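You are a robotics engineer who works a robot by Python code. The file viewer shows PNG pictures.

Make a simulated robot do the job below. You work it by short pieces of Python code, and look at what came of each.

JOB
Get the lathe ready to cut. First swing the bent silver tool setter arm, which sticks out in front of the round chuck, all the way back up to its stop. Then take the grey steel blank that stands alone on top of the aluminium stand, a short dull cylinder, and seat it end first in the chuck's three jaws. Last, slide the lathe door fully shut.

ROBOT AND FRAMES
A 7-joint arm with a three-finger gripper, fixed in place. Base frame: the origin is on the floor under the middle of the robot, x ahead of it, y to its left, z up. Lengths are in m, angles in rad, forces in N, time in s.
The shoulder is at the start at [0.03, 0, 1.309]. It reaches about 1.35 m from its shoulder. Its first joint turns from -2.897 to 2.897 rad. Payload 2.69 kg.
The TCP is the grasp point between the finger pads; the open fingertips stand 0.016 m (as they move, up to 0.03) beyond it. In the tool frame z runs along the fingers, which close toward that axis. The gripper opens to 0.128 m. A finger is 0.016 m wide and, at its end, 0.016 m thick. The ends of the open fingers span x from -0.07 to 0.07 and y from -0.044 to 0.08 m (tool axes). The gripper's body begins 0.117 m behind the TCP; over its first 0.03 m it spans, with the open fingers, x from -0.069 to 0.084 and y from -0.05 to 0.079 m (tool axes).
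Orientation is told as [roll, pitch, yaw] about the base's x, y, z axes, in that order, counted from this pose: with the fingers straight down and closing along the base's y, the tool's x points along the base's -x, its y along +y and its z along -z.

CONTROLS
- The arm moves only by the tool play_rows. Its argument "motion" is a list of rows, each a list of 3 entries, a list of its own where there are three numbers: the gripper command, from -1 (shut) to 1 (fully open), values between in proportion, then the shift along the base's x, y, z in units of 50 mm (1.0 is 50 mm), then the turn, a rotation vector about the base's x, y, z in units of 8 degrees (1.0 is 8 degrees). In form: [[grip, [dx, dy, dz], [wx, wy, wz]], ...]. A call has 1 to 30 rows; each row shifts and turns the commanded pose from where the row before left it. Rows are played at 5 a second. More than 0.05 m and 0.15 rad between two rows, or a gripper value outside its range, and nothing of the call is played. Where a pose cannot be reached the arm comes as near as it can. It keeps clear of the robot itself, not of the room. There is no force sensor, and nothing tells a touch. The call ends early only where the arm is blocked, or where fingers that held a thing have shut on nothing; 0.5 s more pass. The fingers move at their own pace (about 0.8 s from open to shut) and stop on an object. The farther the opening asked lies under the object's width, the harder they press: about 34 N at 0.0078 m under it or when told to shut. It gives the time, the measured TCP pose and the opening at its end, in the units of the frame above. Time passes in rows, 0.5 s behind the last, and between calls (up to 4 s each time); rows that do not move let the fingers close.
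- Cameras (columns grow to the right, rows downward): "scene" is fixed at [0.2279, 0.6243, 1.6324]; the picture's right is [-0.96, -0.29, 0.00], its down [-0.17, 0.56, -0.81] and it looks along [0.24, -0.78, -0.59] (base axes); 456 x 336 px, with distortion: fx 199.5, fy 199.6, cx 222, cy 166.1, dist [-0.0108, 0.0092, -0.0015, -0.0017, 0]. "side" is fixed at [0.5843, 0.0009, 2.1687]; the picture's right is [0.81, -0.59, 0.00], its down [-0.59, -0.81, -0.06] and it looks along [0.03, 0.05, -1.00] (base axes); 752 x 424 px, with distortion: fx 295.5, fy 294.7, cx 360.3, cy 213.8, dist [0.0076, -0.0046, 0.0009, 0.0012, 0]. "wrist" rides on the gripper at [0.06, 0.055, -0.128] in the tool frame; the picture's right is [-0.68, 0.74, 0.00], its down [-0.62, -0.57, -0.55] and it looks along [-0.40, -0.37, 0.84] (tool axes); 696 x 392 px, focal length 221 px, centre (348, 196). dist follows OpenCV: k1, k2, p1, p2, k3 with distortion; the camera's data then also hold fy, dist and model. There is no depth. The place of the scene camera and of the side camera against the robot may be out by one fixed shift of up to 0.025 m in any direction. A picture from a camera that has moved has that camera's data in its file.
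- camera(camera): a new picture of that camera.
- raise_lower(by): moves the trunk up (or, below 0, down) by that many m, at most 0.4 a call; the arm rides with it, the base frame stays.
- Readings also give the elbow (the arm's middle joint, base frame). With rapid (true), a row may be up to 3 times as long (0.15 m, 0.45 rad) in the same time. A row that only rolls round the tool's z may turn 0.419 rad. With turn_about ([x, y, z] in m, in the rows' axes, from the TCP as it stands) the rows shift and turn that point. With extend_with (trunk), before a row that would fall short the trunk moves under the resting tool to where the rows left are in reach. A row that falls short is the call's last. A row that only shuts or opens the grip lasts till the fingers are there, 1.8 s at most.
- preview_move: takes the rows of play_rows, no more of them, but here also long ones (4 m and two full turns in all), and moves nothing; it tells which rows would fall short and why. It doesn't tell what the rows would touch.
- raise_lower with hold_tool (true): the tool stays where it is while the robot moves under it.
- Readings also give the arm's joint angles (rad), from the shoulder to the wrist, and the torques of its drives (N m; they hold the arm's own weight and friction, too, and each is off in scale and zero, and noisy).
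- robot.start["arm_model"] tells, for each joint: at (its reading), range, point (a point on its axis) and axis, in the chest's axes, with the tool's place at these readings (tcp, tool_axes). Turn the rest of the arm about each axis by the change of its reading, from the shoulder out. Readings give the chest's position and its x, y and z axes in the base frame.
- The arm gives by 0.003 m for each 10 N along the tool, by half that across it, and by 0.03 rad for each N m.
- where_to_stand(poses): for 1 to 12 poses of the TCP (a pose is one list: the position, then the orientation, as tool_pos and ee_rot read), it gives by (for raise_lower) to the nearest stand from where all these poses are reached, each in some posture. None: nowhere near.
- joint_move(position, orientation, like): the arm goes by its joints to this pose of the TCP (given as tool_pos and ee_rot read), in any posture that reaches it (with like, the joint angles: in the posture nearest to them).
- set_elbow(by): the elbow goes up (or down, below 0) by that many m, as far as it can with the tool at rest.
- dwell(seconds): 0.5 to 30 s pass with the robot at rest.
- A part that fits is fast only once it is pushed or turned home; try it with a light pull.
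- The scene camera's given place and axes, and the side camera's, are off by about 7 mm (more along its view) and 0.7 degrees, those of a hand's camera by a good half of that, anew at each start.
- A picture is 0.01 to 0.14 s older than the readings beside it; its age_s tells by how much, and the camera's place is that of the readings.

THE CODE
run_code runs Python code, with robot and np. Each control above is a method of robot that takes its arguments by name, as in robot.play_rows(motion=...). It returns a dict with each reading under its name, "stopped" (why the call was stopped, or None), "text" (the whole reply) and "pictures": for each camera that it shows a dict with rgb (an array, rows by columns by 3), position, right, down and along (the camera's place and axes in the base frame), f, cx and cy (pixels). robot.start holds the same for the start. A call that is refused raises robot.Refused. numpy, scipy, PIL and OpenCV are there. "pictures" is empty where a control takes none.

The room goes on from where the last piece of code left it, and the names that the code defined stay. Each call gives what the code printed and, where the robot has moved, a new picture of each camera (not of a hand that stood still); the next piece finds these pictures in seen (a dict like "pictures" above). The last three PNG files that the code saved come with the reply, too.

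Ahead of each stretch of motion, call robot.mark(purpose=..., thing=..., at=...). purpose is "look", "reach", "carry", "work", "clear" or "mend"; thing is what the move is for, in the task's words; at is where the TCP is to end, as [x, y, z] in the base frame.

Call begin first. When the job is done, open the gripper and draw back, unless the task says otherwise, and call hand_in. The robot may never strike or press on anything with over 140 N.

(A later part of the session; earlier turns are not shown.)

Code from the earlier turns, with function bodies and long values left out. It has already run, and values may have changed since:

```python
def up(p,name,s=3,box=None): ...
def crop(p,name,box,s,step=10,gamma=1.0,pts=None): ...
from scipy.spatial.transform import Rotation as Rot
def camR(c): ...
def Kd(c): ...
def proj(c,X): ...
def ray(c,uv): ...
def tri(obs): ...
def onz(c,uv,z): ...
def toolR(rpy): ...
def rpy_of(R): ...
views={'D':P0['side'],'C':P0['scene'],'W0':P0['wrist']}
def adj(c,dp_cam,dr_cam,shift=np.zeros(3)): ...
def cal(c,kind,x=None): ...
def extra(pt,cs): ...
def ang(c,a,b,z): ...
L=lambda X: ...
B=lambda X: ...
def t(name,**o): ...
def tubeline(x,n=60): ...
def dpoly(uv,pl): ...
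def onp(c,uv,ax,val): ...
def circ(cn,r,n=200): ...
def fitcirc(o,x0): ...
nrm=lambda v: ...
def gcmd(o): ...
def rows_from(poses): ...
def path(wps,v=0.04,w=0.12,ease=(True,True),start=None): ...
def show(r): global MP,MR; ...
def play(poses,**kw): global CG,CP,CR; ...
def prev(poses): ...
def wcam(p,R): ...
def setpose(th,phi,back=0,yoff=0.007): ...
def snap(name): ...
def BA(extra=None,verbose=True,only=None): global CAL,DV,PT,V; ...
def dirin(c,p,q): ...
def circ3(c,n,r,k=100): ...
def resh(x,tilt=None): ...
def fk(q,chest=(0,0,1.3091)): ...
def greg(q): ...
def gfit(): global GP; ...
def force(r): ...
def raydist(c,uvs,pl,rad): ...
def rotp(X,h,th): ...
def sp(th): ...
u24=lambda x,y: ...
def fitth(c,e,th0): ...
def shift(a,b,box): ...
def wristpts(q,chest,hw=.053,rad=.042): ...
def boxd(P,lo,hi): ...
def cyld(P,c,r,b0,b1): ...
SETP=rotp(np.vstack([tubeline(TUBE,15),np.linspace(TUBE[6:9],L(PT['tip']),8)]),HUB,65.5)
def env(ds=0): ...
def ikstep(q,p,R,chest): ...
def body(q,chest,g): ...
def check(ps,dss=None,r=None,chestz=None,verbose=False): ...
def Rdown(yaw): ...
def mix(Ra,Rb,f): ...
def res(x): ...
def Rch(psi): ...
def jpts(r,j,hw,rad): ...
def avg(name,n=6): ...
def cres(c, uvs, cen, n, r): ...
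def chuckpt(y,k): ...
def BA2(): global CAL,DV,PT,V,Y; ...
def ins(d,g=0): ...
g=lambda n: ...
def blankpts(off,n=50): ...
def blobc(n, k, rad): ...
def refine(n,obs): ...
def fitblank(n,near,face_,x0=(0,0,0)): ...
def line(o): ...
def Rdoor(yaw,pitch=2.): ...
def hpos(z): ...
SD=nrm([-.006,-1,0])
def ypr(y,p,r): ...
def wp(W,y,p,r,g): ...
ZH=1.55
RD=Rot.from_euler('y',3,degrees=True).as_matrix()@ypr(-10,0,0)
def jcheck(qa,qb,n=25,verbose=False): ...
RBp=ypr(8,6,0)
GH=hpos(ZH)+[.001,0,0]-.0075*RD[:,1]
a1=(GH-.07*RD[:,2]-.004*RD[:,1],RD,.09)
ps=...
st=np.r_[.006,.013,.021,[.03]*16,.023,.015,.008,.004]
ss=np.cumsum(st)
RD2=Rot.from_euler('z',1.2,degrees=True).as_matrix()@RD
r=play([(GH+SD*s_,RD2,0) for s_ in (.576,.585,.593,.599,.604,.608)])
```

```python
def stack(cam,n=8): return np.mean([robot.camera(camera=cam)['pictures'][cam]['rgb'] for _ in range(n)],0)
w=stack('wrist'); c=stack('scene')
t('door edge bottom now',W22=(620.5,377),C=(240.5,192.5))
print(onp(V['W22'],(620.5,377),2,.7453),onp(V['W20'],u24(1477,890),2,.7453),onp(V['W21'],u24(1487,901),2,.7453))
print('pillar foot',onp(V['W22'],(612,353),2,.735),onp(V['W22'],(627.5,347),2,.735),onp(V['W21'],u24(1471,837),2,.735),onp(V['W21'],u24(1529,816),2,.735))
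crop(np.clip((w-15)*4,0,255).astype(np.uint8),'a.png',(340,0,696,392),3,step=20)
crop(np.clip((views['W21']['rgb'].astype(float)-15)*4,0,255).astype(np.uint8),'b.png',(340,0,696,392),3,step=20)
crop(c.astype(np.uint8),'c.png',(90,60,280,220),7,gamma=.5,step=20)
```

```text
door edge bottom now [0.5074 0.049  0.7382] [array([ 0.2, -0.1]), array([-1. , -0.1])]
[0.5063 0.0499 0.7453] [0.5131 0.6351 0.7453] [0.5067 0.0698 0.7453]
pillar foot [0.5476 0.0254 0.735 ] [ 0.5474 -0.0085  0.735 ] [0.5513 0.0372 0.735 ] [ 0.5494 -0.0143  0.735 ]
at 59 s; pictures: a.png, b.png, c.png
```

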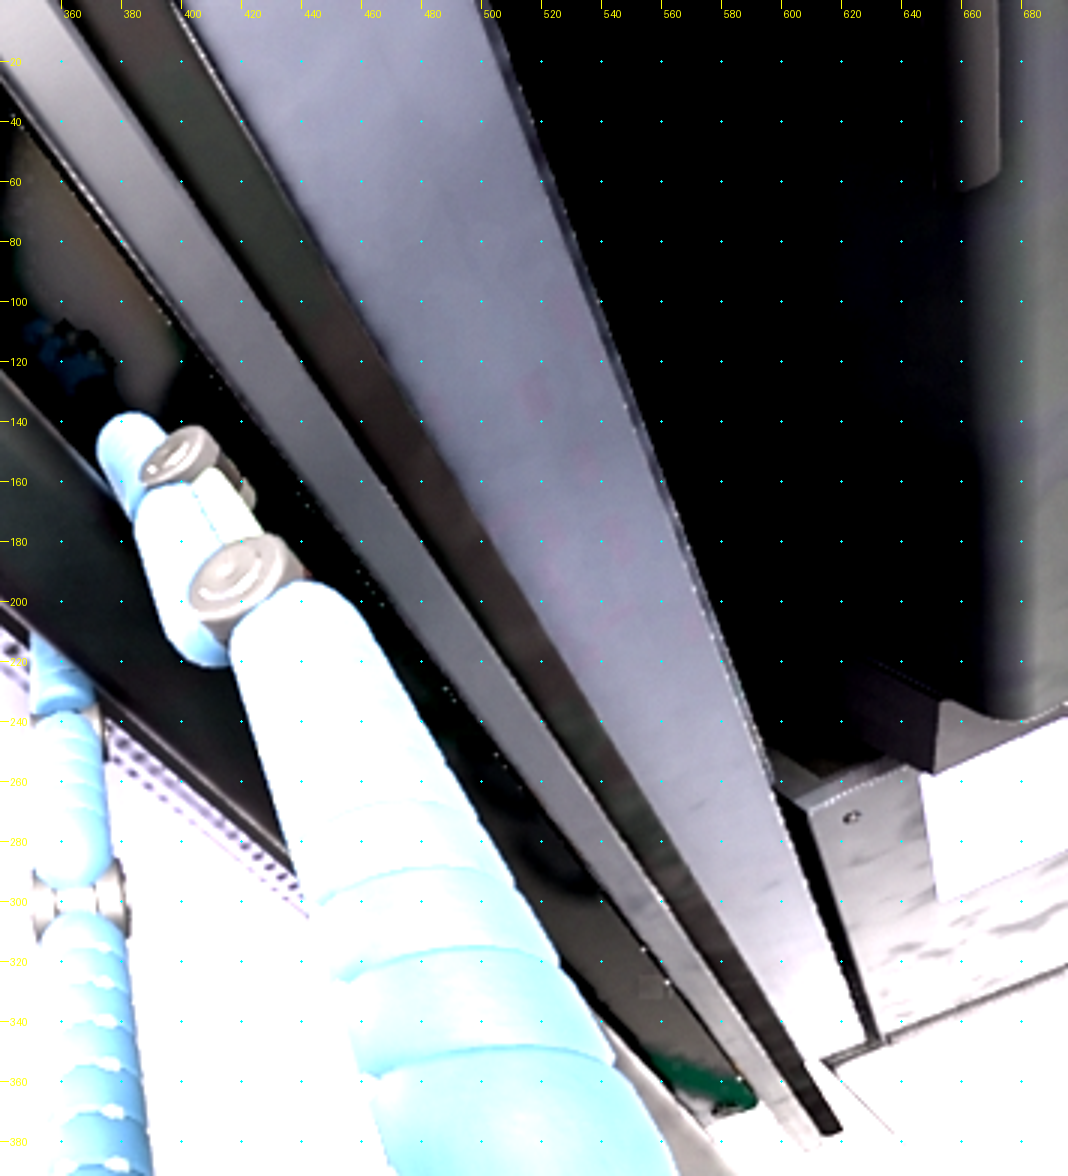

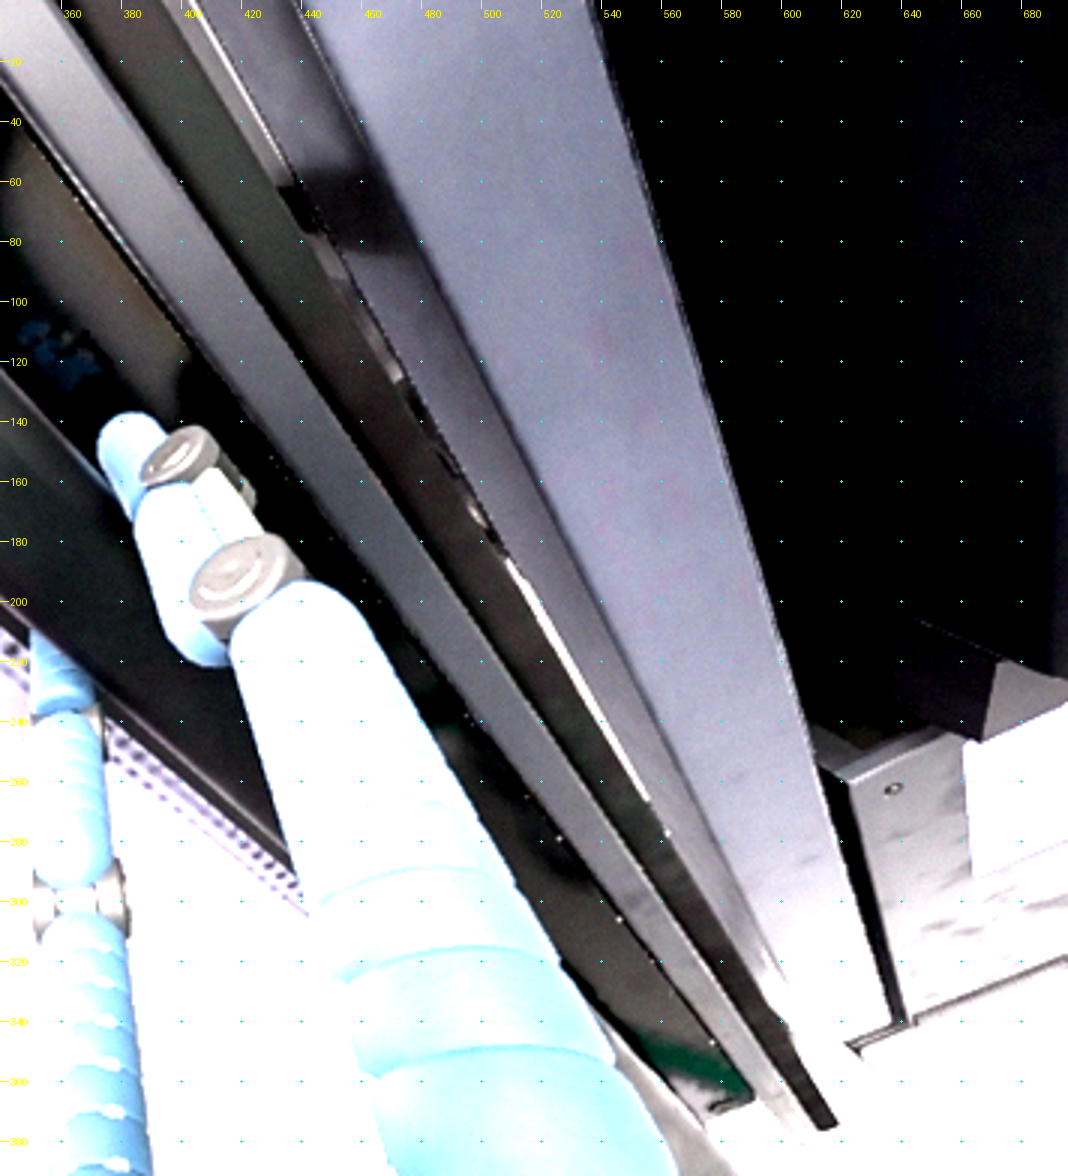

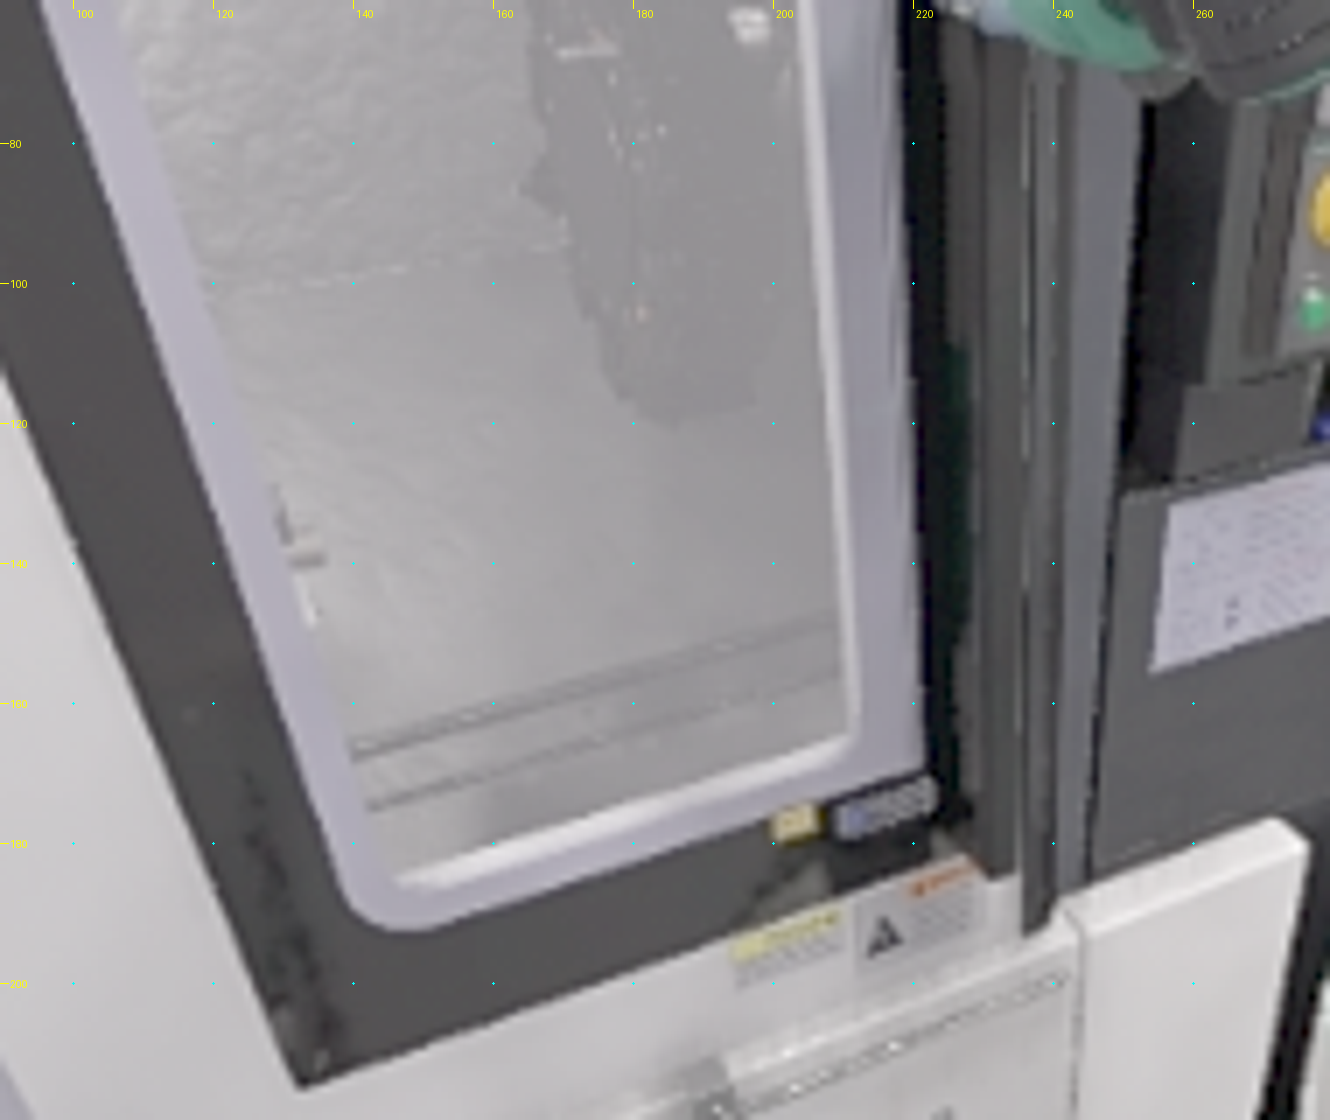

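```python
for uv in [(441,0),(485,100),(535,200)]:
    X=onp(V['W21'],uv,0,.548); print('pillar edge',X,'in W22',proj(V['W22'],B(X)))
for uv,a_ in [((398,0),.545),((455,100),.535),((514,200),.527)]: print('door edge',onp(V['W22'],uv,0,a_))
pn=GH+SD*.591; RD3=Rot.from_euler('z',1.5,degrees=True).as_matrix()@RD2
rel=[(GH+SD*.597,RD3,0),(pn,RD3,0),(pn,RD3,.085)]+[(pn-[d,0,0],RD3,.085) for d in(.01,.03,.055)]
ps=path([(pn+[-.085,.025,.004],RD3,.1),(np.array([.375,.27,1.565]),RD3,.128)],v=.035,ease=(False,True),start=rel[-1])
check(rel+ps,dss=[.589]*30); prev(rel+ps)
```

```text
pillar edge [0.548  0.0401 1.5885] in W22 [[414.8057  24.586 ]]
pillar edge [0.548  0.0435 1.5058] in W22 [[463.257  117.4473]]
pillar edge [0.548  0.0438 1.3607] in W22 [[518.3859 211.5232]]
door edge [0.545  0.0425 1.6071]
door edge [0.535  0.0466 1.5303]
door edge [0.527  0.0489 1.4081]
{'door': (-0.009, 0, 'finger'), 'key': (0.069, 2, 'finger'), 'handle': (-0.014, 0, 'finger'), 'pillar': (0.052, 2, 'finger'), 'roof': (0.086, 2, 'finger'), 'panel': (0.086, 0, 'hand')}
q end [-0.5249 -0.8289  0.742   2.1386  1.5512 -1.4213  2.0403] elbow [-0.0281 -0.1493  1.7749]
12 every row is in reach
at 59 s; pictures: scene, wrist, side
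```

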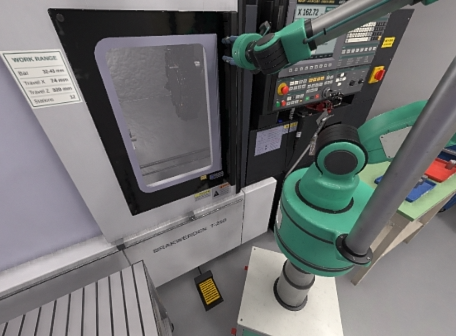

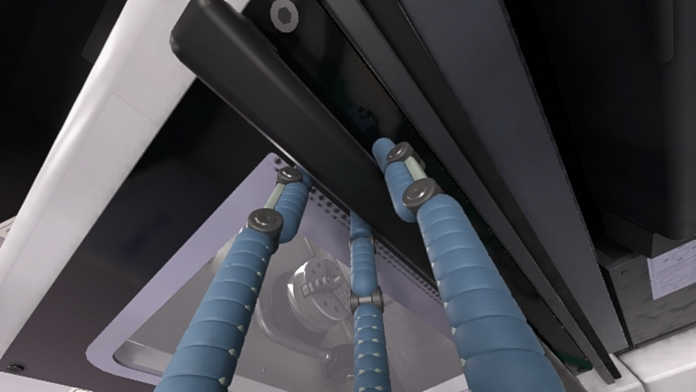

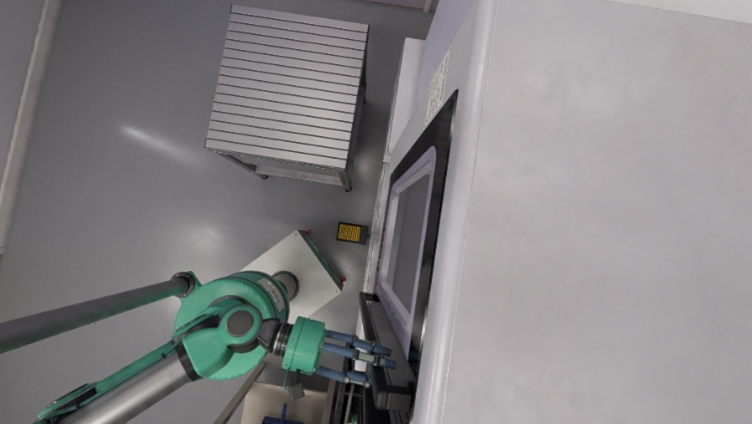

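```python
Dshut=seen['side'];Cshut=seen['scene']
pn=GH+SD*.593; RD3=RD2
rel=[(GH+SD*.599,RD3,0),(pn,RD3,0),(pn,RD3,.085)]+[(pn+[-d,b_,0],RD3,.085) for d,b_ in((.008,.006),(.03,.009),(.055,.011))]
ps=path([(pn+[-.085,.022,.003],RD3,.1),(np.array([.37,.21,1.56]),RD3,.128)],v=.035,ease=(False,True),start=rel[-1])
robot.mark(purpose='clear',thing='lathe door',at=B(ps[-1][0]).tolist())
r=play(rel+ps); print(force(r)); snap('W23')
Dn=robot.camera(camera='side')['pictures']['side'];Cn=robot.camera(camera='scene')['pictures']['scene']
print('door shift px',shift(Dshut,Dn,(420,50,470,125)),shift(Cshut,Cn,(0,45,90,110)))
w=stack('wrist',6).astype(np.uint8)
pts=proj(V['W23'],B(np.vstack([blankpts([.0035,0,-.006],12)[12:],SETP[::3]]))); cx,cy=pts[0].astype(int)
crop(w,'a.png',(cx-95,cy-70,cx+45,min(cy+90,392)),7,gamma=1.,pts=pts,step=20)
crop(stack('scene',6).astype(np.uint8),'b.png',(115,120,160,160),18,gamma=1.5,pts=proj(V['C'],B(blankpts([.0035,0,-.006],8)[8:])),step=20)
```

```text
t 61.6 stopped None tcp [0.3694 0.2091 1.5618] err mm [-0.6 -0.9  1.8] rot err [ 0.0002 -0.0006  0.0047] gap 0.1275
 q [-0.494, -0.932, 0.712, 2.232, 1.553, -1.414, 2.002] tau [0.48, 1.78, -14.16, -18.59, -2.2, -0.79, -0.48] elbow [-0.051  -0.2058  1.7522] chest z 1.3082
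[ 1.8 -0.8 -1.  -0.3 -0.2  0.2]
door shift px [-0.0164  0.0365] [ 0.0021 -0.0007]
at 62 s; pictures: scene, wrist, side, a.png, b.png
```

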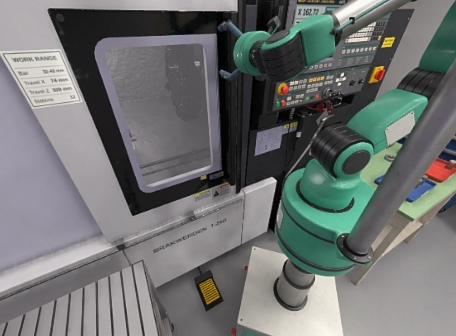

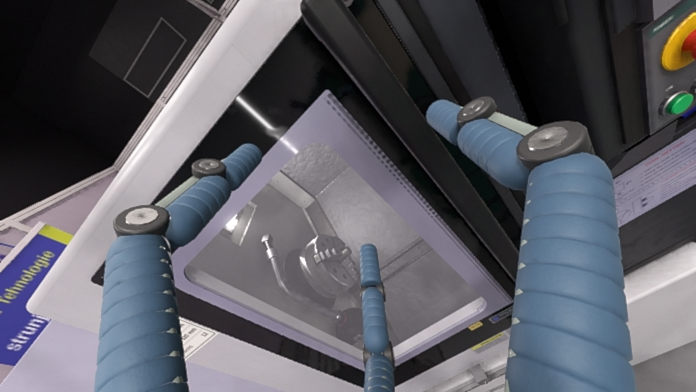

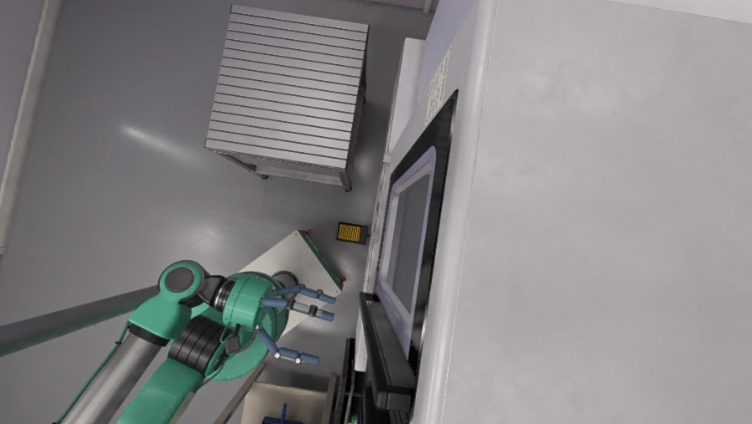

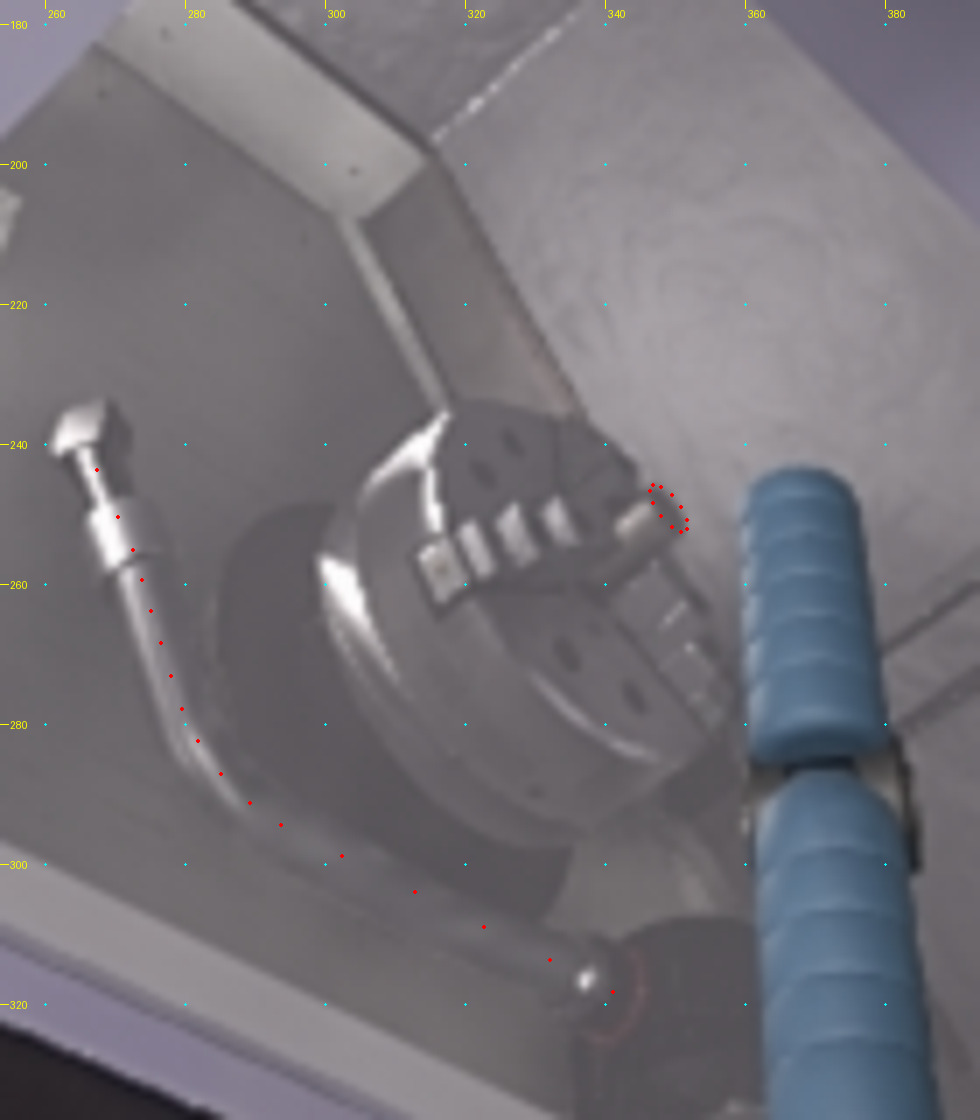

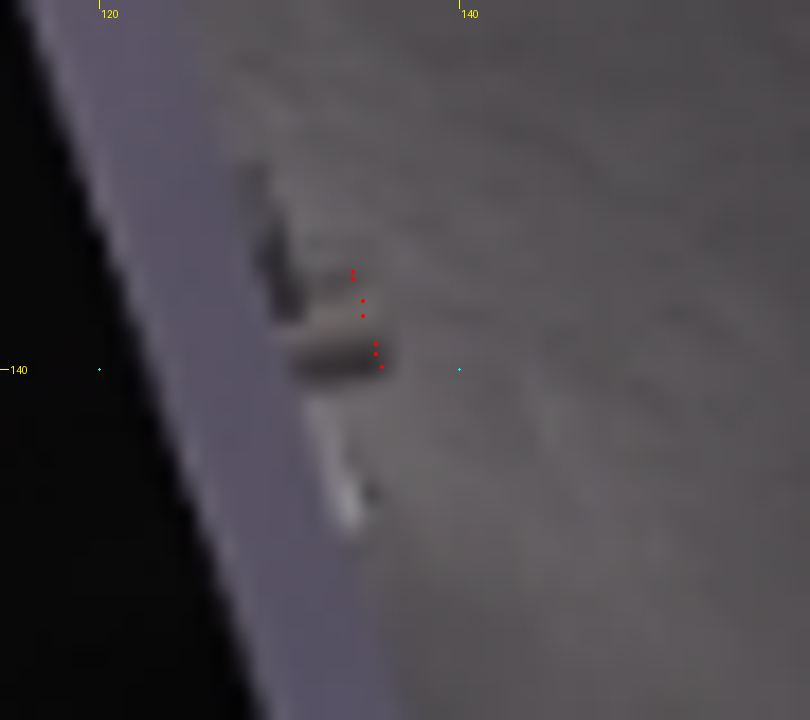

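Request:
hand_in()

```text
Handed in.
```

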